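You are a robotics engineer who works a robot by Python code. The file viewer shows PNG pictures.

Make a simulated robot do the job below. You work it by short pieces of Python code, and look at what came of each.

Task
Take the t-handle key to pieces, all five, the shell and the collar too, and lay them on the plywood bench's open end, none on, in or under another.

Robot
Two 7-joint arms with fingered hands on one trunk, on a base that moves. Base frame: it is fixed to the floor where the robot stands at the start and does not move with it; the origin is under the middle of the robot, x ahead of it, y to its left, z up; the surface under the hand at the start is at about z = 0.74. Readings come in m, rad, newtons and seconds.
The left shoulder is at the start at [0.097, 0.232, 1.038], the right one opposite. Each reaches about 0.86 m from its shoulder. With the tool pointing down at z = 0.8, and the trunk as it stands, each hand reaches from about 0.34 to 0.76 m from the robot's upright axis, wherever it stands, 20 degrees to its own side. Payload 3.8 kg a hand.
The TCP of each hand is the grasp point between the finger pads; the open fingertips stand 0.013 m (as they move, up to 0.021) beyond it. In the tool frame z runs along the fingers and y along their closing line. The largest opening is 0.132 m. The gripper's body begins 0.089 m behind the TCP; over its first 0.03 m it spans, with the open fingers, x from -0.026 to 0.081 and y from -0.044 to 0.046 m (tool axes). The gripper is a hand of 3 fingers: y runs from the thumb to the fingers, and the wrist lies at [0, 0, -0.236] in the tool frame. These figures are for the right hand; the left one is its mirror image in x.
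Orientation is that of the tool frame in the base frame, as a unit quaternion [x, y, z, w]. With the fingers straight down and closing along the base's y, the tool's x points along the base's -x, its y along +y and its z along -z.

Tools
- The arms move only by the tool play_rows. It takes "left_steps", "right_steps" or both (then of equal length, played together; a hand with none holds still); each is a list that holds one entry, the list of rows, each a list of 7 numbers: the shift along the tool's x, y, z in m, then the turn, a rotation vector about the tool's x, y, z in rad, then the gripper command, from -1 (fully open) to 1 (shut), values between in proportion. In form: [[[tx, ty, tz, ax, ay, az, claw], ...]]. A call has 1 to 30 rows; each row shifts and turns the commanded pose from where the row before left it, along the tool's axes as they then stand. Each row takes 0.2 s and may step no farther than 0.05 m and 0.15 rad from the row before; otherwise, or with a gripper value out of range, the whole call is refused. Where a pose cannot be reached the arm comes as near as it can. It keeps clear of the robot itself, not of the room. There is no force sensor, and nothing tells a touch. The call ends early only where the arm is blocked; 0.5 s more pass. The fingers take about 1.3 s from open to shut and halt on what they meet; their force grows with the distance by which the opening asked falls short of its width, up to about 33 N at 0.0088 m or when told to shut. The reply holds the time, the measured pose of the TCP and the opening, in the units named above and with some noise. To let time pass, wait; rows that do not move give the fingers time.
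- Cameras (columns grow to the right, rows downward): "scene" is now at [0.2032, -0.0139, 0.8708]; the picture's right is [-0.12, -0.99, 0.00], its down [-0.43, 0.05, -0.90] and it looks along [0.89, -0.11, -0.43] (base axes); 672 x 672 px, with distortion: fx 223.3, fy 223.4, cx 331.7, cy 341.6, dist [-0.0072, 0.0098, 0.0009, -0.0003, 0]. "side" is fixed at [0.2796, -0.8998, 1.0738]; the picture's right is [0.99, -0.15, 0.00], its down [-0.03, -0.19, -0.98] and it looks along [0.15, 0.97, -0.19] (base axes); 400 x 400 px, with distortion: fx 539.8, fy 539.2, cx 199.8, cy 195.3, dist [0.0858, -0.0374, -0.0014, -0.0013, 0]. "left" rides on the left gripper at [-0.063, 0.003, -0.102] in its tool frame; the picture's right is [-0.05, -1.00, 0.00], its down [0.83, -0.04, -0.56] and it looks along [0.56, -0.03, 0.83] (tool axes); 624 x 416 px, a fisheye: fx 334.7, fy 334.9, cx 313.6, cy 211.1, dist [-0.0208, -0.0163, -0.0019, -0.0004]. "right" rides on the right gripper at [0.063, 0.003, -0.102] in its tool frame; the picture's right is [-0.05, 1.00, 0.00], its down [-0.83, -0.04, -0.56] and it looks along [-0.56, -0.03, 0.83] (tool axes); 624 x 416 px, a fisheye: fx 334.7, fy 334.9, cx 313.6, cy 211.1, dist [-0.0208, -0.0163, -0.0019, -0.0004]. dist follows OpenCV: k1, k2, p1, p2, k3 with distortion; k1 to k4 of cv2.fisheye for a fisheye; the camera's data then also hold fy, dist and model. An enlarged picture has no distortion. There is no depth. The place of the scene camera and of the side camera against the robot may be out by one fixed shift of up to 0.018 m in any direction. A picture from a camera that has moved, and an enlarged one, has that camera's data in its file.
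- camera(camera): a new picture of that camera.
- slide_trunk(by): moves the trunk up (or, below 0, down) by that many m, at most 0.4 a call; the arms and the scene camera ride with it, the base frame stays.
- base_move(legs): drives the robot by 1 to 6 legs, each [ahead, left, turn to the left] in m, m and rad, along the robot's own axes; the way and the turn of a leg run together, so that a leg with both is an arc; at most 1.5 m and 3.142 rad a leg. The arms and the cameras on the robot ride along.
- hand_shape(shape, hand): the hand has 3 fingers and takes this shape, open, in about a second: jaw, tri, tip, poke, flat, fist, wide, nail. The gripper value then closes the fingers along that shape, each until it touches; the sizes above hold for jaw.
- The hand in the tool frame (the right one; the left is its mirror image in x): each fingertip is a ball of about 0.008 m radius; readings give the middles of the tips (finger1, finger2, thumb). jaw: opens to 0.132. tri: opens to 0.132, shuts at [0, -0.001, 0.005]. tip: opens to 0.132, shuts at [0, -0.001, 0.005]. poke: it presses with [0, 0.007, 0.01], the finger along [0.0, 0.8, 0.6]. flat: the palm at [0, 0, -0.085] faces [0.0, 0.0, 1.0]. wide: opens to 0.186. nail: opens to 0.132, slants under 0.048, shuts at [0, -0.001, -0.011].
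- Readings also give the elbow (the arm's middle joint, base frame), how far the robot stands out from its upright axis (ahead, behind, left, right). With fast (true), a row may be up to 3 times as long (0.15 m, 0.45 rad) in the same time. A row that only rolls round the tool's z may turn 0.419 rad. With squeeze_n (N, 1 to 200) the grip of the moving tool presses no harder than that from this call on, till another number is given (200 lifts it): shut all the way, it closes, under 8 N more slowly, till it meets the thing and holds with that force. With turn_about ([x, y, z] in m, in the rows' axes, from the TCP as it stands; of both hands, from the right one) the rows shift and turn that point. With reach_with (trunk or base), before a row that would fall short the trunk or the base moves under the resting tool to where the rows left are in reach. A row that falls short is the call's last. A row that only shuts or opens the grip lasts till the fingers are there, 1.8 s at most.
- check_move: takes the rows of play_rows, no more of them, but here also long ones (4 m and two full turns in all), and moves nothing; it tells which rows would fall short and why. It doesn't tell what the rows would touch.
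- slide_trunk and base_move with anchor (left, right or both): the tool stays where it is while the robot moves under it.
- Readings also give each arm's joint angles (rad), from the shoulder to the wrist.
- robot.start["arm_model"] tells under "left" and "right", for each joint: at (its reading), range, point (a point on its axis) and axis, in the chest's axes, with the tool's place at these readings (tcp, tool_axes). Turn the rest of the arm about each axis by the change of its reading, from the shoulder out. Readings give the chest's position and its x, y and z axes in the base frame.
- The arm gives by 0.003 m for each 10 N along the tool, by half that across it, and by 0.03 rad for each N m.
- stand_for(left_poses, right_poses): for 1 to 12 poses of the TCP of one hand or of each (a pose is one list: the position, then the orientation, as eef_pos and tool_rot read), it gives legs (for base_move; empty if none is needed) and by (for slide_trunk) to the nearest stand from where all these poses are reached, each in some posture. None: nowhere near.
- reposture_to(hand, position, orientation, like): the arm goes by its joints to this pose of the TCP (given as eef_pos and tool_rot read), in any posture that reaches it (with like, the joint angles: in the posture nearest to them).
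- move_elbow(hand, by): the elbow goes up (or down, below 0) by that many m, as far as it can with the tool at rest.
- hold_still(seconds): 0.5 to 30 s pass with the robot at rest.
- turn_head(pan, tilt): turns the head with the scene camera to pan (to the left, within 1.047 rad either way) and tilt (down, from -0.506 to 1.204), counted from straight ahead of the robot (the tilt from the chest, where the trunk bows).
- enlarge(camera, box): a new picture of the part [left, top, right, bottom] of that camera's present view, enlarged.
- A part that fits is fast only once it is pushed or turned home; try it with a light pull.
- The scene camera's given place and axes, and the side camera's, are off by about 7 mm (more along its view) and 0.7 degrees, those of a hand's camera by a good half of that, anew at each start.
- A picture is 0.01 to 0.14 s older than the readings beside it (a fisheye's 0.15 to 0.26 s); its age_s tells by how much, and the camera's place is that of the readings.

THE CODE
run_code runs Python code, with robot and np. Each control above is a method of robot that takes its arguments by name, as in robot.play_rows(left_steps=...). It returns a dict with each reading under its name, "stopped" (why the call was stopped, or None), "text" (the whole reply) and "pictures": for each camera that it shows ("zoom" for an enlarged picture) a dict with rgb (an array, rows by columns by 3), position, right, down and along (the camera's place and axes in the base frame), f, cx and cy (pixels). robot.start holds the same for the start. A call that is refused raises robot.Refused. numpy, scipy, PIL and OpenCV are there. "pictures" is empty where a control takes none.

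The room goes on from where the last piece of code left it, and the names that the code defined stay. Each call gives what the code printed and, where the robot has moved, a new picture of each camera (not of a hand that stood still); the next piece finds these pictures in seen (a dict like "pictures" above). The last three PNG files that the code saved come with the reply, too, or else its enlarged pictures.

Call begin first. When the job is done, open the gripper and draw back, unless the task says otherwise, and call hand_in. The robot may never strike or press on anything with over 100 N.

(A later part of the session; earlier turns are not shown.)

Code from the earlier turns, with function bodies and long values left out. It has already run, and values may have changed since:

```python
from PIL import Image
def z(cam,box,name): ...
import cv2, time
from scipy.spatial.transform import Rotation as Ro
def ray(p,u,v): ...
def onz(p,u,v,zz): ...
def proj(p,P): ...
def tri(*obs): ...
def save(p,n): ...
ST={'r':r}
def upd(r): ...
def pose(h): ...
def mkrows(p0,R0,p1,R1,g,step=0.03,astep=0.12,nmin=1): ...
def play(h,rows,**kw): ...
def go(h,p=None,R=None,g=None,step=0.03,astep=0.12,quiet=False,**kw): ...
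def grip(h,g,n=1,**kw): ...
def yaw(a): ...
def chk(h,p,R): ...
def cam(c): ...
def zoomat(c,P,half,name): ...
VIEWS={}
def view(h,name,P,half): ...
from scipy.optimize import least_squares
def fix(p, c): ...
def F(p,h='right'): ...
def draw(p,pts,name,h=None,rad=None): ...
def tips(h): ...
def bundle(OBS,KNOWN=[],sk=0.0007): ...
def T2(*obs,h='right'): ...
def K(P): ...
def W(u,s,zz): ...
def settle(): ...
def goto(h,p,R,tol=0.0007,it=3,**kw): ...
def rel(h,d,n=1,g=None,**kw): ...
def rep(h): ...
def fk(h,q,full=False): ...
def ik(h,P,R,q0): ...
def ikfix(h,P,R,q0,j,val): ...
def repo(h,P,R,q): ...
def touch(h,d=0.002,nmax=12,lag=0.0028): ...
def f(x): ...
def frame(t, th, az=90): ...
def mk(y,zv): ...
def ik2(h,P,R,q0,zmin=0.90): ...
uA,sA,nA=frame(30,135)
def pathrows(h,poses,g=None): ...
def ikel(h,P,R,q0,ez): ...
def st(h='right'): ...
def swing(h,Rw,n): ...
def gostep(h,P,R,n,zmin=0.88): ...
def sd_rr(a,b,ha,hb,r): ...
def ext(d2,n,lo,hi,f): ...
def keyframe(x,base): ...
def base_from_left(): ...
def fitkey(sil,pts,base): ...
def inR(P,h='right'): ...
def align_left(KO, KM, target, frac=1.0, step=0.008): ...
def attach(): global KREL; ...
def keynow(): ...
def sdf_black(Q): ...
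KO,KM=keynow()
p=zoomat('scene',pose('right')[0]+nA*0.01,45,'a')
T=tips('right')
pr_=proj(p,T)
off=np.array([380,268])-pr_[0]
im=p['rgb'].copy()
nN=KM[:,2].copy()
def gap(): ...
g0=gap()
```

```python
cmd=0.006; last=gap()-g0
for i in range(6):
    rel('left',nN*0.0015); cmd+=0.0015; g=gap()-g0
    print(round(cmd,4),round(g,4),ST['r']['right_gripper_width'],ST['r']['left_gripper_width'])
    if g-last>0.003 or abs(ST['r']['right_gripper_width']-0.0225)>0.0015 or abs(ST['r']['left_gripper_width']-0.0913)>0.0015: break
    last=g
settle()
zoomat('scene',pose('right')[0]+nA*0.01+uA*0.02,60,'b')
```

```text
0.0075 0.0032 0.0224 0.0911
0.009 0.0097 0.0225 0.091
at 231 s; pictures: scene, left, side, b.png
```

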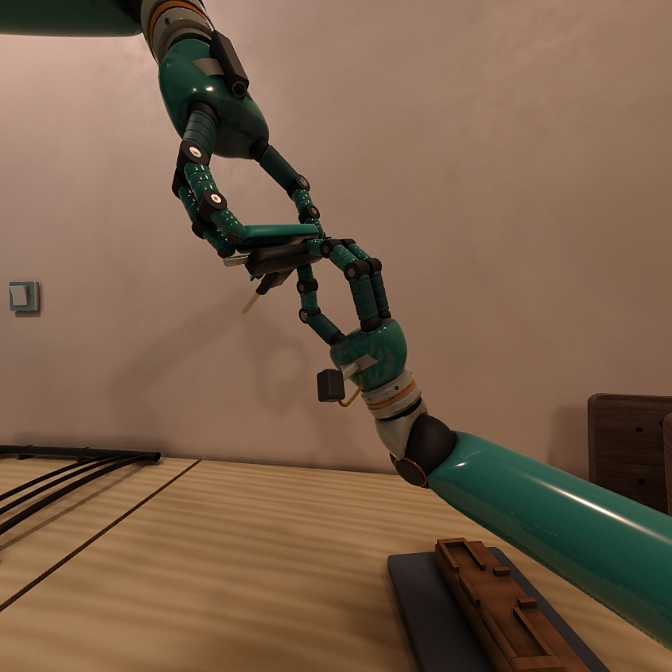

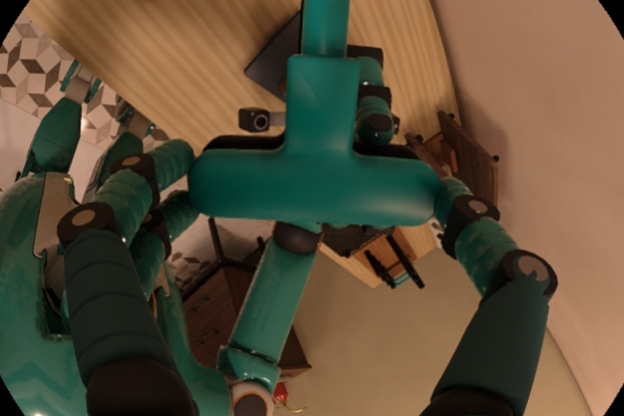

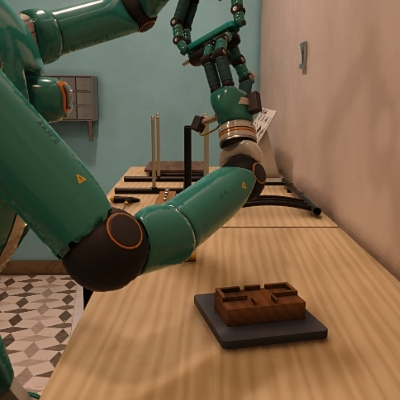

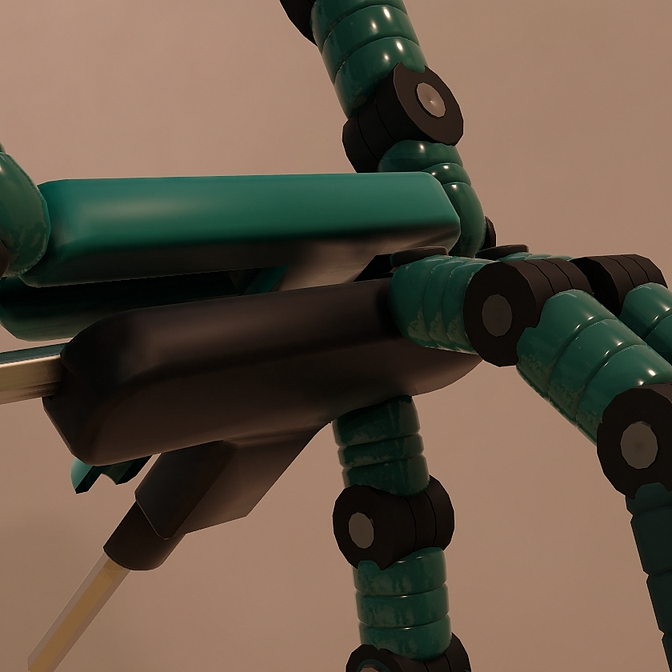

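```python
rel('left',nN*0.012,n=4); rel('left',nN*0.04,n=4)
rel('left',KM[:,1]*-0.075+nN*0.0,n=5); settle(); st('left'); st()
pR,RRn=pose('right'); Mr=RRn.as_matrix()
BREL=(np.array([0.026,-0.0005-0.0485,0.0105]),np.stack([[1,0,0],[0,-1,0],[0,0,1]],1)*1.0)
def blacknow():
    p,R=pose('right'); return p+R.apply(BREL[0]),R.as_matrix()@BREL[1]
BO,BM=blacknow()
N1=view('left','N1',BO+BM@[0,-0.01,0],150)
zoomat('scene',BO+BM@[0,-0.02,0.02],80,'a')
```

```text
left [2.136, 1.079, -0.885, 1.869, -1.03, 1.55, 0.728] el [0.3048, 0.389, 1.3017] tcp [0.3745 0.0284 1.2363] wr [0.3468 0.132  1.446 ]
right [0.866, 0.431, -0.661, 1.621, 0.291, 0.988, 0.056] el [0.2495, -0.3189, 0.9022] tcp [0.4487 0.0154 1.1448] wr [ 0.4492 -0.1028  0.9389]
at 236 s; pictures: scene, left, side, N1.png, a.png
```

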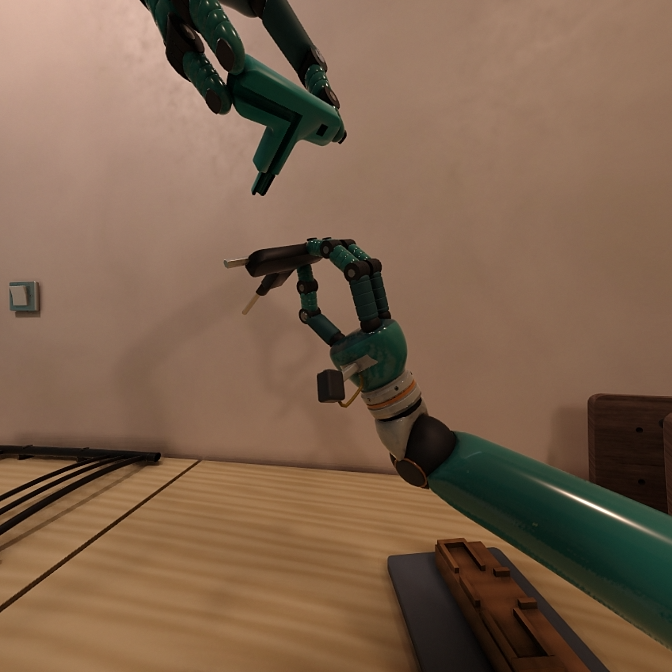

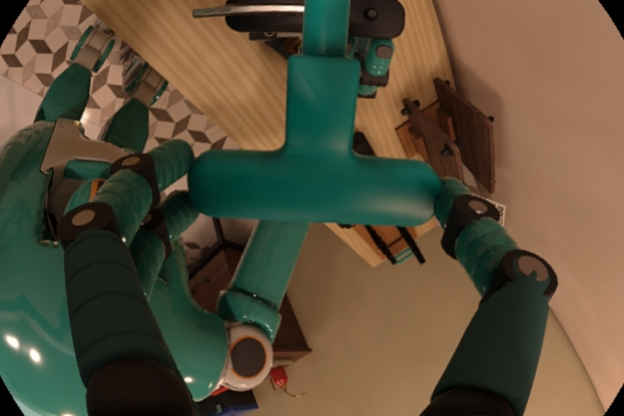

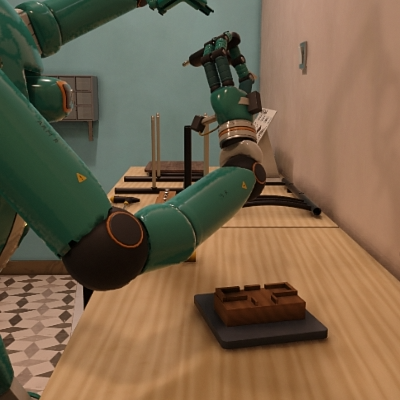

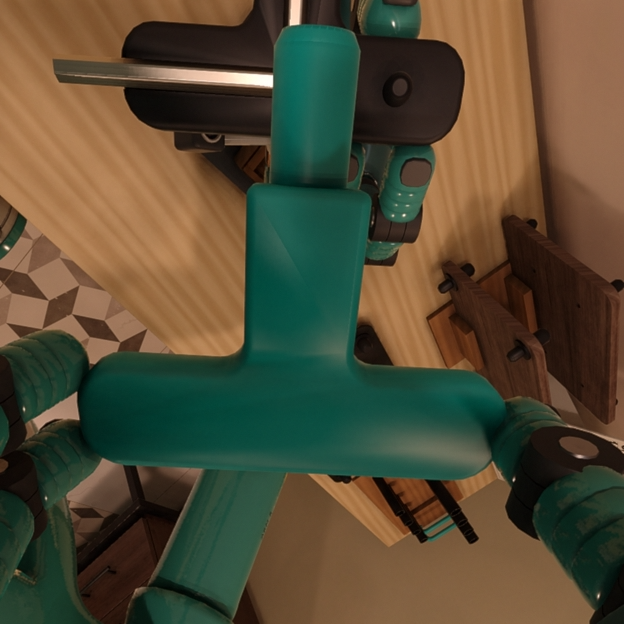

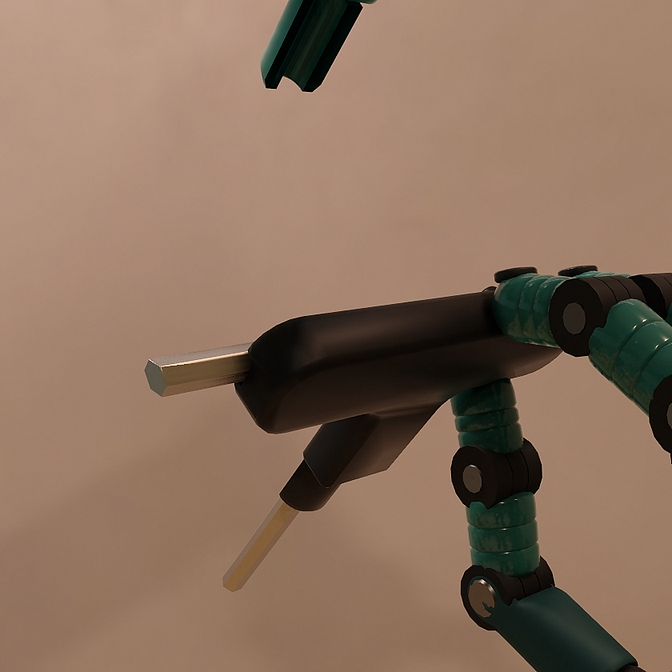

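```python
def left_for(Mdes,hc,REL,q=(0,-0.0485,0)):
    Rl=Ro.from_matrix(Mdes@REL[1].T); return np.array(hc)-Rl.apply(REL[0]+REL[1]@np.array(q)),Rl
Mt=np.stack(frame(0,90),1)
Pt,Rt=left_for(Mt,[0.53,0.26,0.745],KREL); print(Pt,Rt.apply([0,0,1]))
go('left',[0.40,0.22,1.25],pose('left')[1],step=0.025); st('left')
gostep('left',np.array([0.46,0.27,1.12]),Rt,4,zmin=1.0)
gostep('left',Pt+[0,0,0.10],Rt,4,zmin=1.0)
chk('left',Pt,Rt)
upd(robot.turn_head(pan=0.45,tilt=0.45))
```

```text
[0.5301 0.2637 0.7567] [ 0.1233 -0.0425 -0.9915]
left at [0.4018 0.2204 1.2508] err [0.0018 0.0004 0.0008] aerr 0.0019 w 0.091
left [1.906, 1.487, -0.728, 1.737, -0.895, 1.778, 0.26] el [0.2208, 0.4946, 1.2726] tcp [0.4018 0.2204 1.2508] wr [0.3749 0.3253 1.4607]
left [1.859, 1.447, -0.74, 1.737, -0.981, 1.841, 0.024] el [0.2319, 0.4885, 1.2599] tcp [0.4161 0.2331 1.2192] wr [0.3958 0.3155 1.439 ]
left [1.805, 1.419, -0.752, 1.761, -1.086, 1.864, -0.201] el [0.2449, 0.4874, 1.2485] tcp [0.4298 0.2454 1.1851] wr [0.4109 0.3046 1.4126]
left [1.808, 1.417, -0.862, 1.792, -1.183, 1.843, -0.443] el [0.2425, 0.4853, 1.2472] tcp [0.4461 0.2595 1.1513] wr [0.4263 0.2924 1.3847]
left [1.754, 1.4, -0.883, 1.84, -1.306, 1.827, -0.649] el [0.249, 0.4889, 1.2391] tcp [0.4594 0.2683 1.1205] wr [0.4297 0.2801 1.3546]
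left [1.63, 1.381, -0.923, 1.878, -1.412, 1.703, -0.661] el [0.2513, 0.4881, 1.2142] tcp [0.477  0.2682 1.056 ] wr [0.4467 0.2773 1.2905]
left [1.545, 1.351, -1.004, 1.873, -1.506, 1.564, -0.679] el [0.2588, 0.4908, 1.1869] tcp [0.493  0.2657 0.9886] wr [0.466  0.2773 1.2237]
left [1.445, 1.274, -1.056, 1.81, -1.627, 1.452, -0.696] el [0.2696, 0.4833, 1.1526] tcp [0.5148 0.2632 0.9227] wr [0.4858 0.275  1.1562]
left [1.361, 1.192, -1.107, 1.716, -1.728, 1.354, -0.738] el [0.2776, 0.4723, 1.1225] tcp [0.5312 0.2656 0.8563] wr [0.5017 0.2753 1.0904]
every row is in reach
left fingertips at the last pose, as now bent (base frame): [[0.541, 0.317, 0.751], [0.517, 0.317, 0.748], [0.529, 0.207, 0.755]]
at 248 s; pictures: scene, left, side
```

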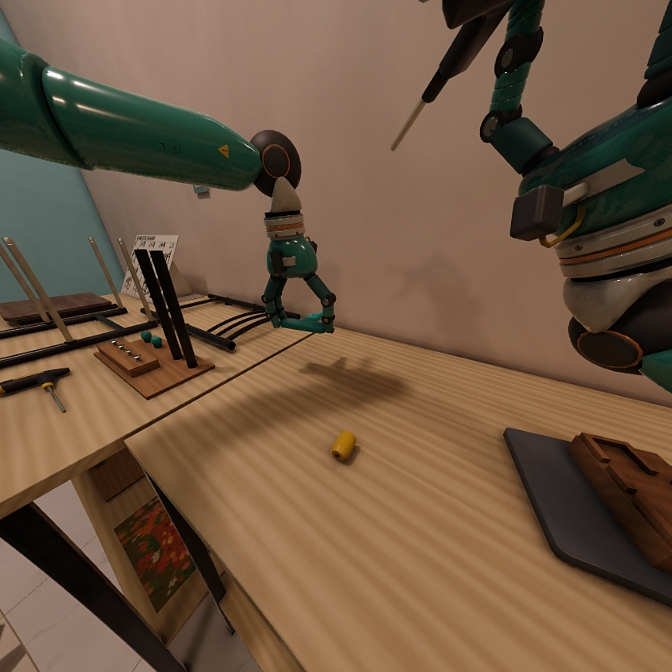

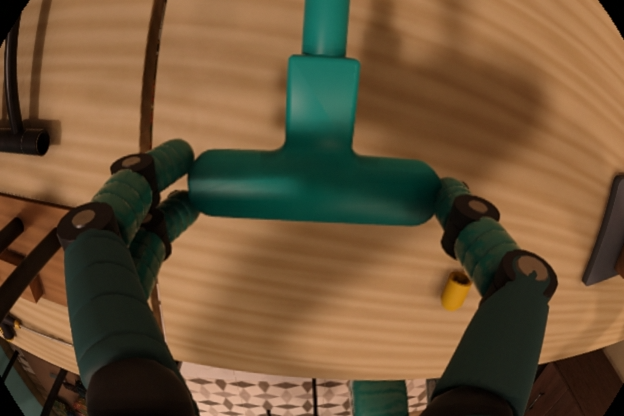

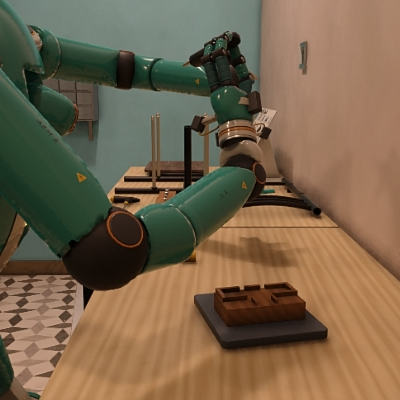

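```python
R0=mk(np.array([0,1.,0]),np.array([0,0,-1.])); Rt=Ro.from_euler('y',-2,degrees=True)*R0; print(Rt.apply([0,0,1]))
go('left',[0.53,0.25,0.785],Rt,step=0.015); settle(); print(tips('left'))
zoomat('scene',[0.55,0.25,0.77],50,'a')
rel('left',[0,0,0.768-pose('left')[0][2]],n=4); settle()
touch('left',0.002,8,0.0025); print(tips('left'))
zoomat('scene',[0.55,0.25,0.76],45,'b')
```

```text
[ 0.0349  0.     -0.9994]
left at [0.5288 0.249  0.7847] err [-0.0012 -0.001  -0.0003] aerr 0.0053 w 0.091
[[0.5405 0.3034 0.7799]
 [0.517  0.3037 0.7789]
 [0.5282 0.1937 0.7817]]
[(np.float64(0.7669), np.float64(0.0003)), (np.float64(0.764), np.float64(-0.0006)), (np.float64(0.7623), np.float64(-0.0003)), (np.float64(0.7608), np.float64(0.0002)), (np.float64(0.7596), np.float64(0.001)), (np.float64(0.7555), np.float64(-0.0011)), (np.float64(0.7539), np.float64(-0.0007)), (np.float64(0.7535), np.float64(0.0009))]
[[0.5396 0.3029 0.7486]
 [0.5167 0.3041 0.7482]
 [0.5273 0.1932 0.7502]]
at 256 s; pictures: scene, left, side, a.png, b.png
```

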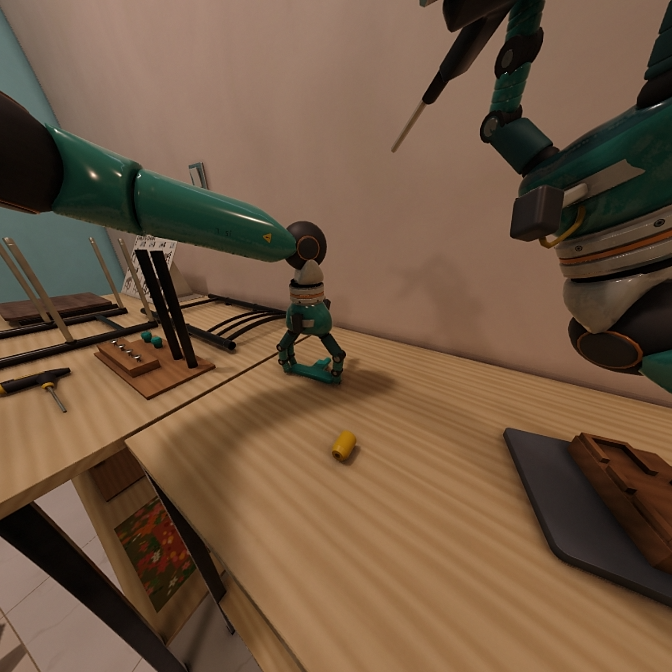

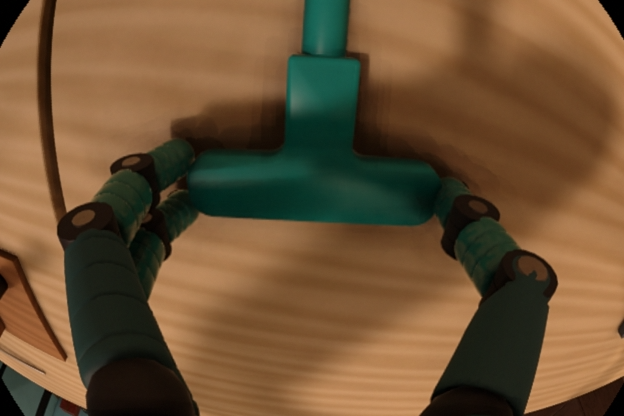

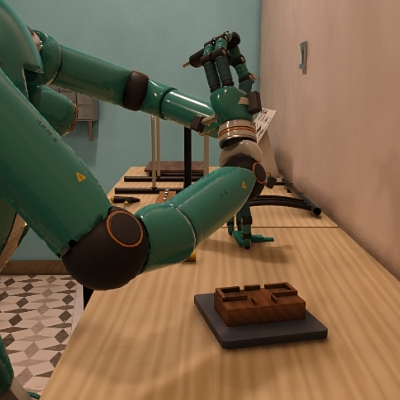

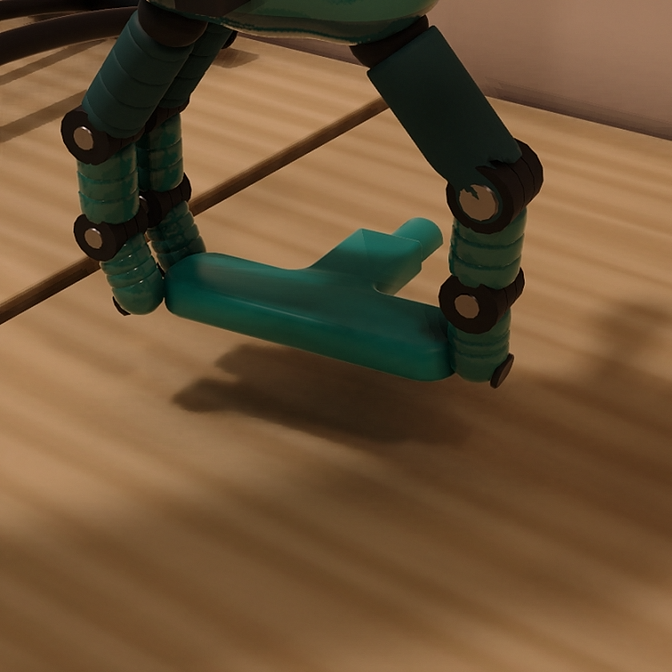

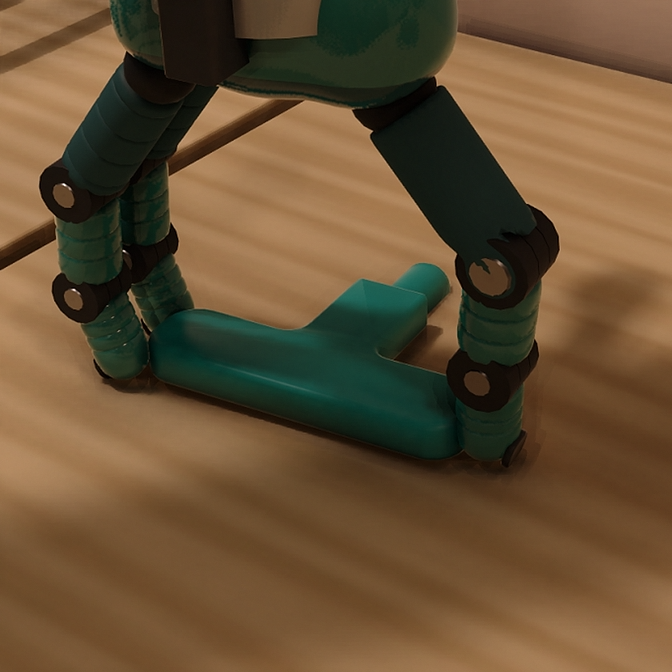

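```python
zz,e=touch('left',0.0015,3,0.0018)
rel('left',[0,0,max(e,0)+0.0005]); print(pose('left')[0])
play('left',[[0,0,0,0,0,0,g] for g in (-0.35,-0.42,-0.5,-0.58,-0.66,-0.74)]); print(ST['r']['left_gripper_width'])
rel('left',[0,0,0.08],n=6); settle()
zoomat('scene',[0.55,0.25,0.76],45,'b')
```

```text
[(np.float64(0.7535), np.float64(0.0015)), (np.float64(0.7532), np.float64(0.0027))]
[0.5279 0.2484 0.7533]
0.1154
at 262 s; pictures: scene, left, side, b.png
```

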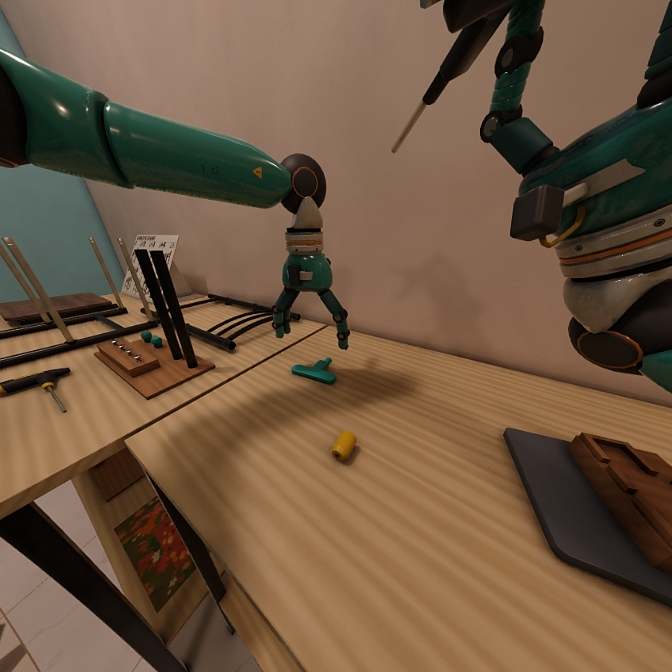

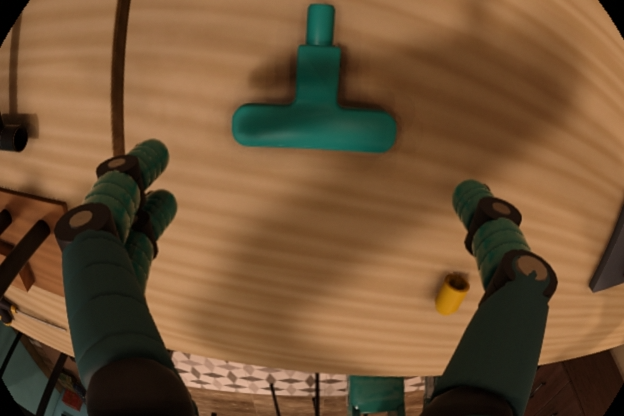

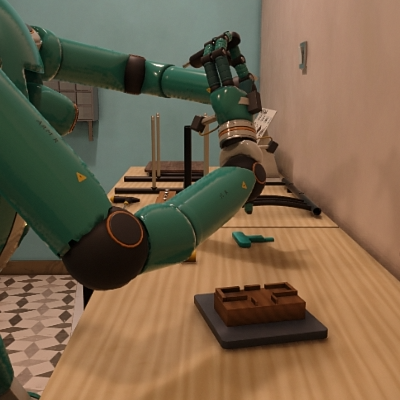

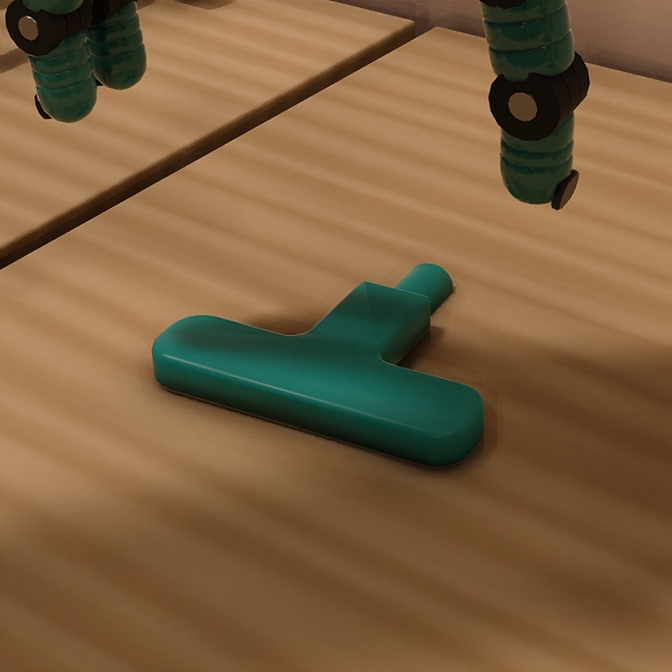

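```python
go('left',[0.46,0.27,1.10],Rt,g=-1); st('left')
BO,BM=blacknow(); uB,sB,nB=BM.T
RLB=mk(uB,-nB)
go('left',[0.42,0.22,1.27],RLB); st('left')
go('left',BO+BM@[0,0.0,0.06],RLB,step=0.02); st('left')
N2=view('left','N2',BO+BM@[0,-0.0,0],170)
N3=view('left','N3',BO+BM@[-0.015,-0.048,0],50)
```

```text
left at [0.4592 0.2712 1.0992] err [-0.0008  0.0012 -0.0008] aerr 0.0022 w 0.1311
left [1.806, 1.37, -1.005, 1.799, -1.288, 1.848, -0.663] el [0.2593, 0.477, 1.2435] tcp [0.4592 0.2712 1.0992] wr [0.4508 0.2725 1.3369]
left at [0.4229 0.2192 1.2695] err [ 0.0029 -0.0008 -0.0005] aerr 0.0067 w 0.1312
left [2.086, 1.428, -0.949, 1.522, -0.798, 1.826, 0.15] el [0.2369, 0.4749, 1.2854] tcp [0.4229 0.2192 1.2695] wr [0.4213 0.3355 1.475 ]
left at [0.4642 0.0949 1.1796] err [-0.0001 -0.0013  0.0011] aerr 0.002 w 0.1312
left [1.977, 1.199, -1.014, 1.667, -0.965, 1.51, 0.284] el [0.2984, 0.4307, 1.2607] tcp [0.4642 0.0949 1.1796] wr [0.4617 0.2137 1.3841]
at 270 s; pictures: scene, left, side, N2.png, N3.png
```

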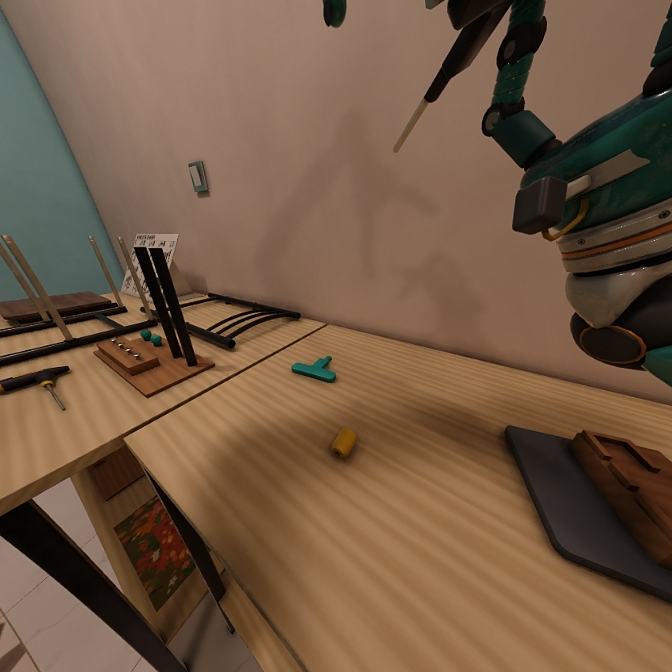

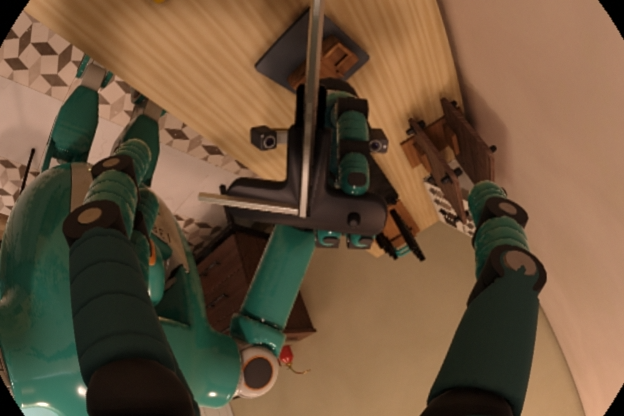

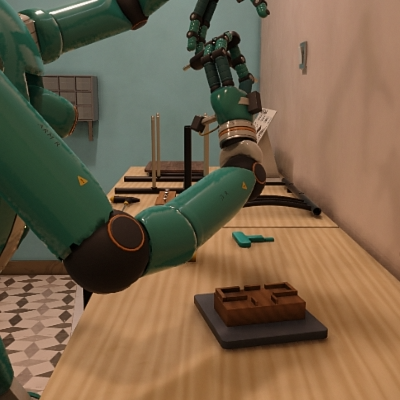

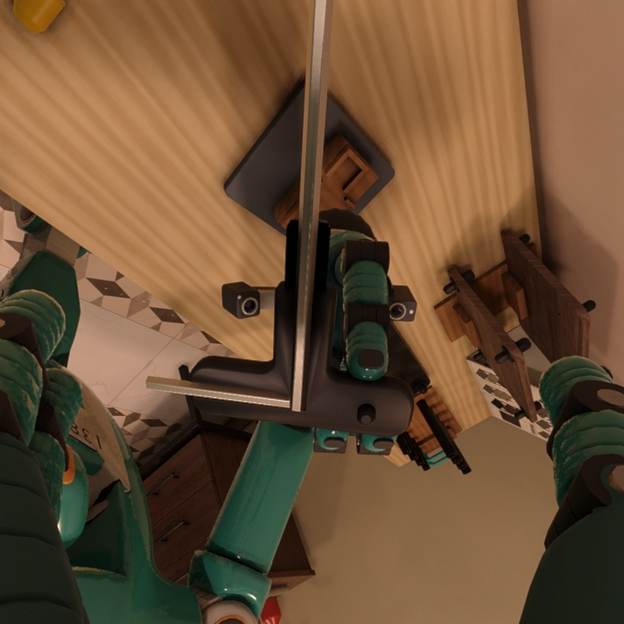

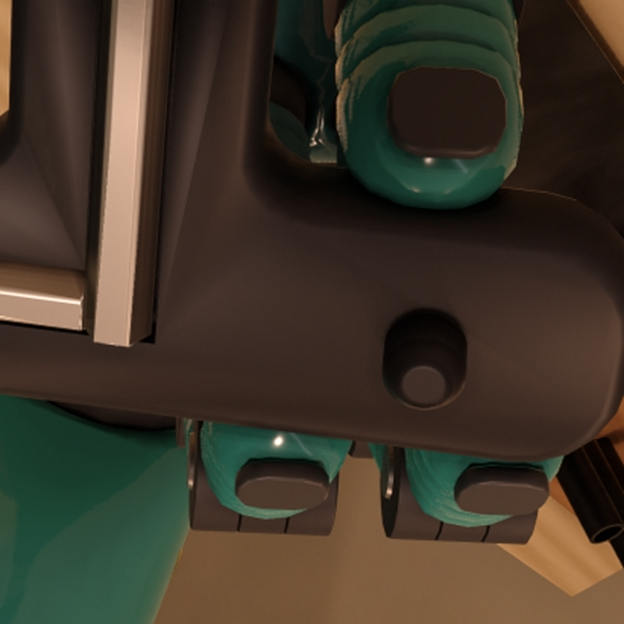

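```python
go('left',BO+BM@[0.05,0.045,0.05],RLB,step=0.02)
N4=view('left','N4',BO+BM@[0.02,0.01,0],170)
go('left',BO+BM@[0.0,0.049,0.04],RLB,step=0.02)
N5=view('left','N5',BO+BM@[0.02,0.01,0],170)
```

```text
left at [0.4603 0.1479 1.1375] err [-0.0004 -0.0015  0.0011] aerr 0.0036 w 0.1312
left at [0.5003 0.1176 1.1437] err [ 0.0013  0.0012 -0.0003] aerr 0.0033 w 0.1312
at 273 s; pictures: scene, left, side, N4.png, N5.png
```

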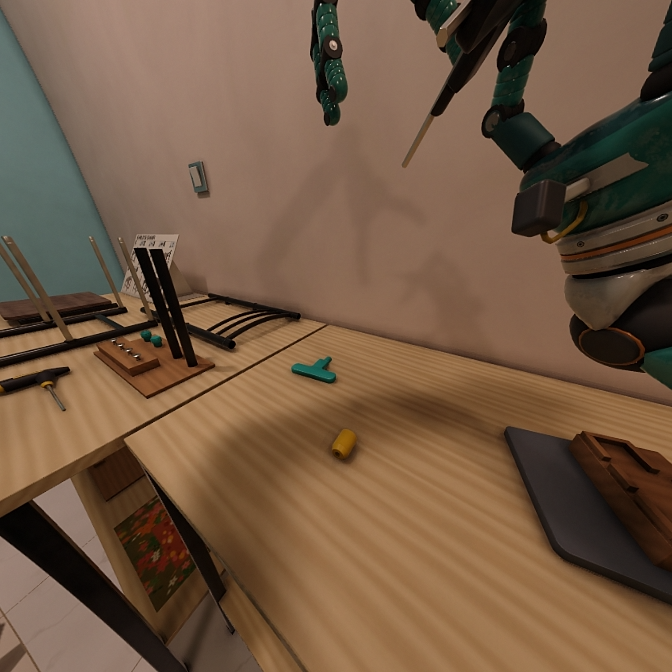

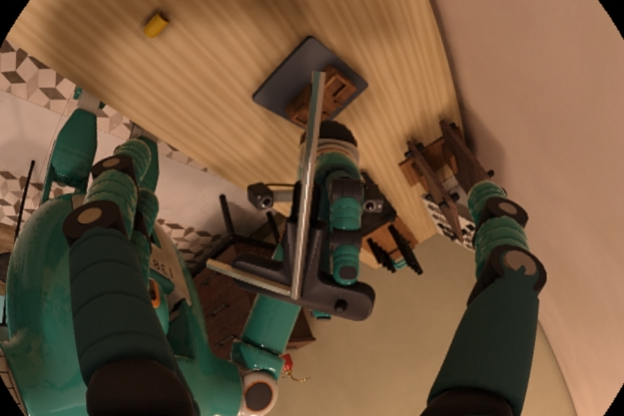

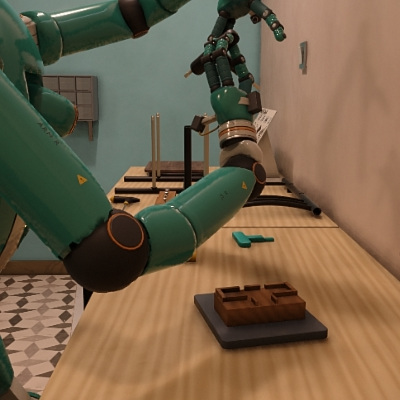

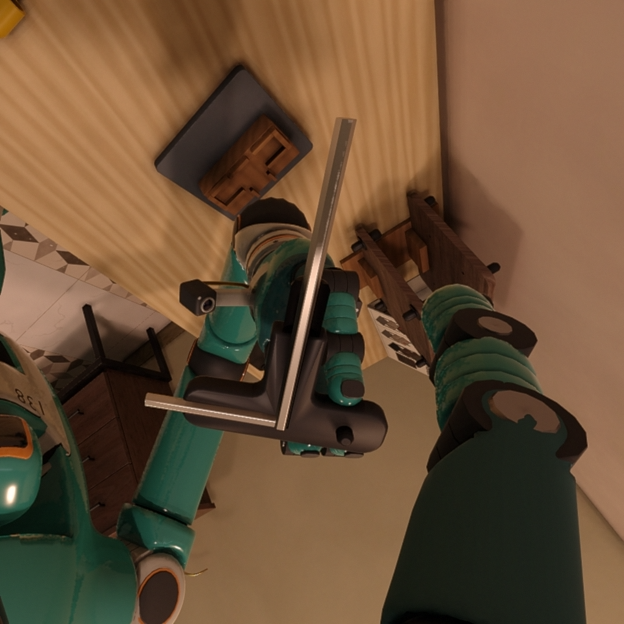

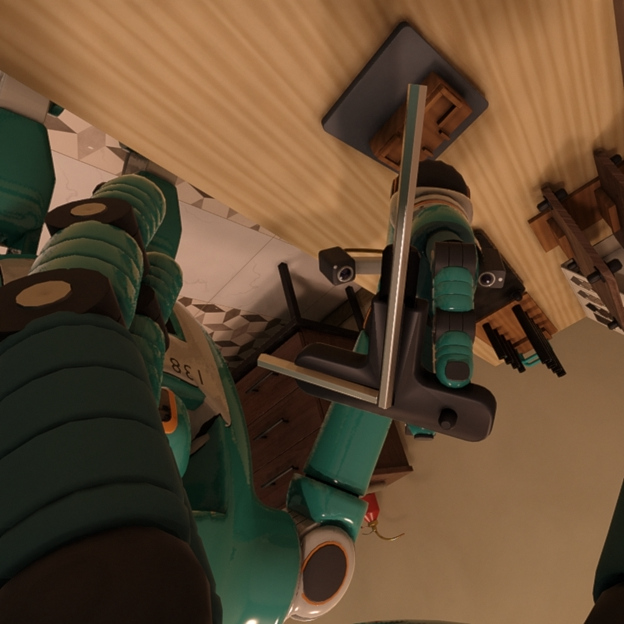

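```python
p=cam('right'); save(p,'a'); print(ST['r']['right_gripper_width'],ST['r']['right_fingertips']); st()
zoomat('left',pose('right')[0],60,'b')
save(cam('left'),'c')
```

```text
0.02 [[0.0123, 0.0179, 0.0047], [-0.0113, 0.0134, 0.0036], [0.0004, -0.0176, 0.0042]]
right [0.869, 0.433, -0.658, 1.63, 0.291, 0.981, 0.056] el [0.2479, -0.322, 0.8976] tcp [0.4484 0.0145 1.1446] wr [ 0.4505 -0.1026  0.9395]
at 273 s; pictures: a.png, b.png, c.png
```

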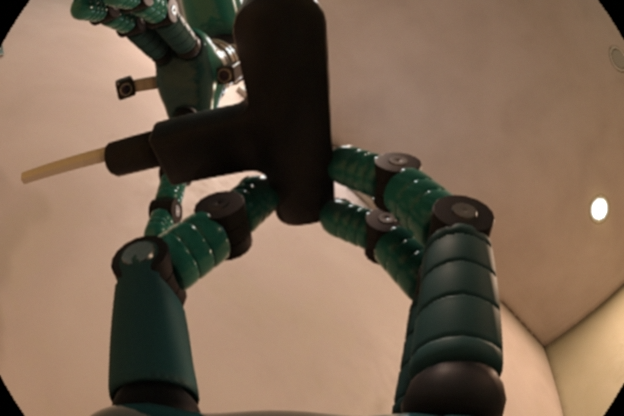

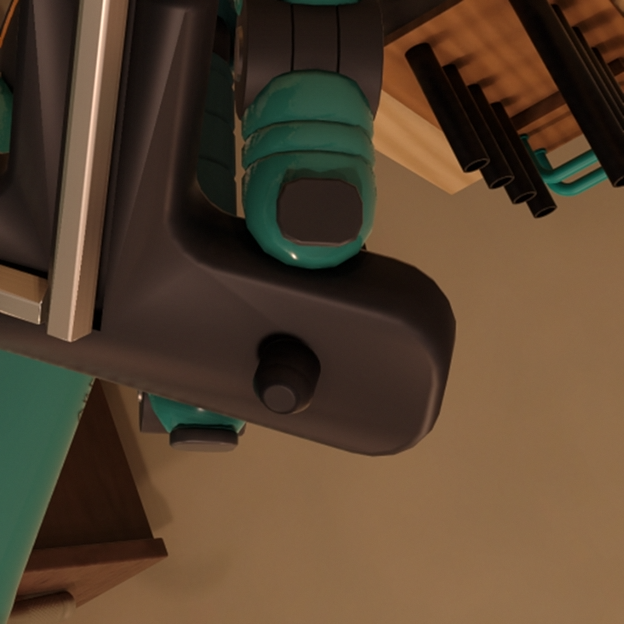

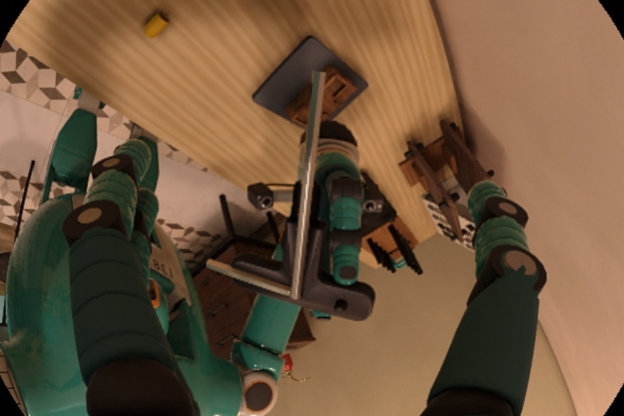

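```python
Q1=z('right',[10,0,350,340],'a')
Q2=z('left',[190,200,390,400],'b')
print(robot.camera(camera='left')['time'])
```

```text
Traceback (most recent call last):
  File "code67", line 4, in <module>
    print(robot.camera(camera='left')['time'])
          ~~~~~~~~~~~~~~~~~~~~~~~~~~~^^^^^^^^
KeyError: 'time'
at 273 s; pictures: a.png, b.png
```

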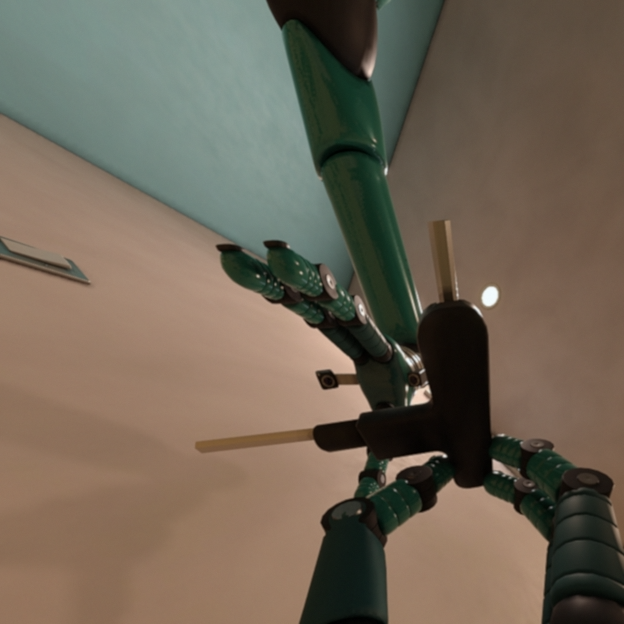

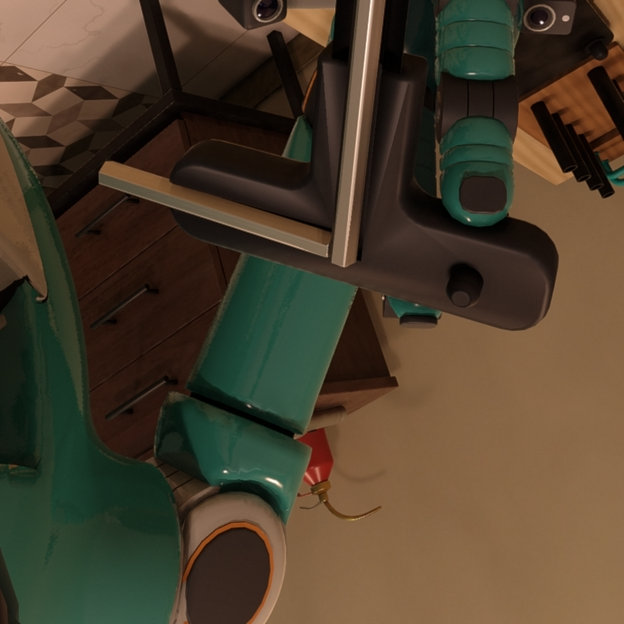

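```python
PT_=dict(bt=(0,0.0847,0),bi=(0,-0.0515,0),st=(0.0685,-0.0484,0),si=(0.004,-0.0484,0),nm=(-0.0115,-0.0003,-0.0115),npl=(0.0115,-0.0003,-0.0115))
def fit2(obsL,obsR,base,offp=(0,0,0),so=0.003):
    def f(x):
        Ok,Mk=keyframe(x[:6],base); res=[]
        for obs,h,off in ((obsL,'left',0),(obsR,'right',x[6:9])):
            for p,u,v,n in obs:
                o,d=ray(F(p,h),u,v); e=Ok+Mk@np.array(PT_[n])+off-o; res+=list((e-d*(d@e))/0.0006)
        return np.r_[res,x[:3]/0.03,x[3:6]/0.5,(x[6:9]-offp)/so]
    s=least_squares(f,np.zeros(9)); print(s.x,s.cost,np.sqrt(np.diag(np.linalg.inv(s.jac.T@s.jac)))); print(s.fun[:-9].reshape(-1,3).round(1).tolist()); return (*keyframe(s.x[:6],base),s.x[6:9])
CO,CM,OFF=fit2([(Q2,102,173,'st'),(Q2,327,242,'si'),(Q2,346,261,'bi'),(N5,417,86,'bt')],[(Q1,197,447,'bt'),(Q1,440,222,'st'),(Q1,371,457,'nm'),(Q1,357,419,'npl')],(BO,BM))
print(CO,CM.T); print('right tips in key',[(CM.T@(p-OFF-CO)).round(4).tolist() for p in tips('right')])
print('left tcp in key',CM.T@(pose('left')[0]-CO))
print('earlier pose'); 
CO2,CM2,_=fit2([(N2,146,383,'st'),(N2,291,404,'si'),(N2,299,409,'bi'),],[],(BO,BM)); 
```

```text
[ 0.003   0.0025 -0.0077 -0.1501  0.3379  0.0143  0.0013 -0.0022 -0.0009] 16.26255144650405 [0.0003 0.0007 0.001  0.0105 0.0144 0.0038 0.0007 0.0011 0.001 ]
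[[-0.5, 0.1, 0.6], [1.0, -1.1, 1.0], [0.5, 0.1, -1.1], [-0.9, 0.8, -0.5], [0.2, -0.0, -0.5], [0.6, 1.4, -1.3], [-2.6, -0.9, 2.9], [1.7, -0.3, -1.1]]
[0.4644 0.0658 1.1178] [[-0.6744  0.4035 -0.6184]
 [ 0.7262  0.5139 -0.4566]
 [-0.1336  0.757   0.6396]]
right tips in key [[-0.015, -0.0693, -0.0113], [-0.0369, -0.0639, -0.0195], [-0.0265, -0.0337, -0.0105]]
left tcp in key [-0.0193  0.0407  0.0512]
earlier pose
[-0.002  -0.005   0.0062  0.208   0.0277  0.1017  0.      0.      0.    ] 0.2624004832233089 [0.0071 0.0076 0.016  0.274  0.1528 0.1278 0.003  0.003  0.003 ]
[[-0.0, -0.0, 0.0], [0.2, 0.1, -0.3], [-0.2, -0.0, 0.2]]
at 273 s; pictures: none, as the robot has not moved
```

```python
def fit3(obsL,base):
    # rotation about the pinch axis only + lift
    T=tips('right')-OFF; ax=(T[0]-T[2]); ax/=np.linalg.norm(ax); c=(T[0]+T[2])/2
    def kf(x):
        R=Ro.from_rotvec(ax*x[0]+x[4:7]).as_matrix(); return c+R@(base[0]-c)+x[1:4],R@base[1]
    def f(x):
        Ok,Mk=kf(x); res=[]
        for p,u,v,n in obsL:
            o,d=ray(F(p,'left'),u,v); e=Ok+Mk@np.array(PT_[n])-o; res+=list((e-d*(d@e))/0.0006)
        return np.r_[res,x[0]/0.5,x[1:4]/0.0012,x[4:7]/0.02]
    s=least_squares(f,np.zeros(7)); print(np.degrees(s.x[0]).round(1),s.x[1:],round(s.cost,1)); return kf(s.x)
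fit3([(N2,146,383,'st'),(N2,291,404,'si'),(N2,299,409,'bi')],(CO,CM))
fit3([(N4,146,400,'st'),(N4,276,422,'si'),(N4,282,429,'bi'),(N4,346,119,'bt')],(CO,CM))
fit3([(N5,260,360,'st'),(N5,378,398,'si'),(N5,385,407,'bi'),(N5,417,86,'bt')],(CO,CM))
print(ST['r']['time'])
for k,v in (('N2',0),('N4',0),('N5',0)): print(k,VIEWS[k]['zoom']['age_s'])
cu,cs,cn=CM.T
def rows_to(h,way):
    p0,R0=pose(h); rows=[]
    for P,R,g,n in way:
        rows+=mkrows(p0,R0,P,R,g,0.049,0.145,n); p0,R0=P,R
    return rows
Rn=mk(cu,-cn)
rows6=rows_to('left',[(CO+CM@[0.001,-0.007,0.022],Rn,0.1,1),(CO+CM@[0.001,-0.007,0.0],Rn,0.25,1)])
print(len(rows6),robot.check_move(left_steps=[rows6])['text'])
Rw=mk(-cs,-cn)
rows2=rows_to('left',[(CO+CM@[0.028,-0.0485,0.03],Rw,0.0,1),(CO+CM@[0.028,-0.0485,0.0],Rw,0.1,1)])
print(len(rows2),robot.check_move(left_steps=[rows2])['text'])
```

```text
-12.3 [ 0.0003 -0.0006  0.0007  0.0017 -0.0048 -0.0026] 1.4
-8.9 [-0.0008  0.0002  0.0001 -0.0002  0.0041  0.005 ] 0.7
1.3 [-0.0003  0.0006  0.0013  0.0004 -0.0029 -0.0031] 1.4
273.3
N2 0.169
N4 0.185
N5 0.175
4 every row is in reach
left fingertips at the last pose, as now bent (base frame): [[0.417, 0.094, 1.066], [0.4, 0.081, 1.077], [0.509, 0.028, 1.164]]
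12 every row is in reach
left fingertips at the last pose, as now bent (base frame): [[0.349, 0.014, 1.146], [0.365, 0.004, 1.161], [0.464, 0.086, 1.086]]
at 273 s; pictures: scene, side
```

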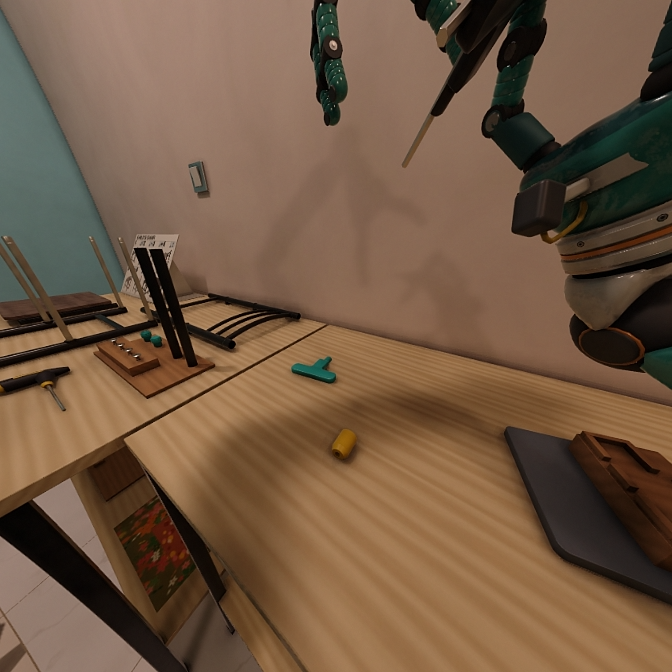

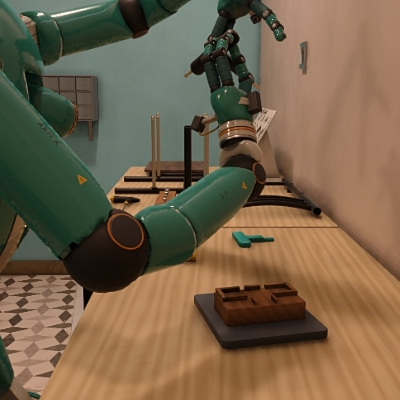

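```python
pR,RRn=pose('right')
th=[CM.T@(pR+RRn.apply(v)-OFF-CO) for v in ([0,-0.0176,0.004],[0,-0.0316,-0.018],[0,-0.0576,-0.052])]
print(np.array(th))
pts_=np.concatenate([np.linspace(th[0],th[1],10),np.linspace(th[1],th[2],10)])
for s_ in (-0.008,-0.005):
    for n_ in (-0.004,-0.007,-0.01):
        print(s_,n_,min(np.linalg.norm(pts_-np.array([u_,s_,n_]),axis=1).min() for u_ in np.linspace(-0.035,-0.019,9)).round(4))
```

```text
[[-0.0268 -0.0337 -0.0108]
 [-0.0196 -0.0167 -0.0292]
 [-0.0087  0.0139 -0.0571]]
-0.008 -0.004 0.0235
-0.008 -0.007 0.0214
-0.008 -0.01 0.0194
-0.005 -0.004 0.0257
-0.005 -0.007 0.0237
-0.005 -0.01 0.0216
at 273 s; pictures: none, as the robot has not moved
```

```python
rows6=rows_to('left',[(CO+CM@[0.001,-0.006,0.02],Rn,0.15,1),(CO+CM@[0.001,-0.006,-0.0035],Rn,0.3,1)])
rows6+=[[0,0,0,0,0,0,1.0]]
print(len(rows6))
play('left',rows6,squeeze_n=16)
r=ST['r']; print(r['time'],r['left_gripper_width'],r['left_fingertips'],r['right_gripper_width'],r['right_fingertips'])
print('left tips in key',[(CM.T@(p-CO)).round(4).tolist() for p in tips('left')])
Q3=z('right',[10,0,350,340],'a')
Q4=z('left',[170,60,470,360],'b')
```

```text
5
277.0 0.0195 [[-0.0126, 0.0085, 0.0045], [0.0123, 0.0153, 0.0048], [-0.0005, -0.0204, 0.0033]] 0.0199 [[0.0123, 0.0179, 0.0047], [-0.0125, 0.0138, 0.0038], [0.0004, -0.0176, 0.0042]]
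left tips in key [[0.0101, 0.0065, -0.0085], [0.0169, -0.0184, -0.0088], [-0.0188, -0.0056, -0.0076]]
at 277 s; pictures: scene, left, side, a.png, b.png
```

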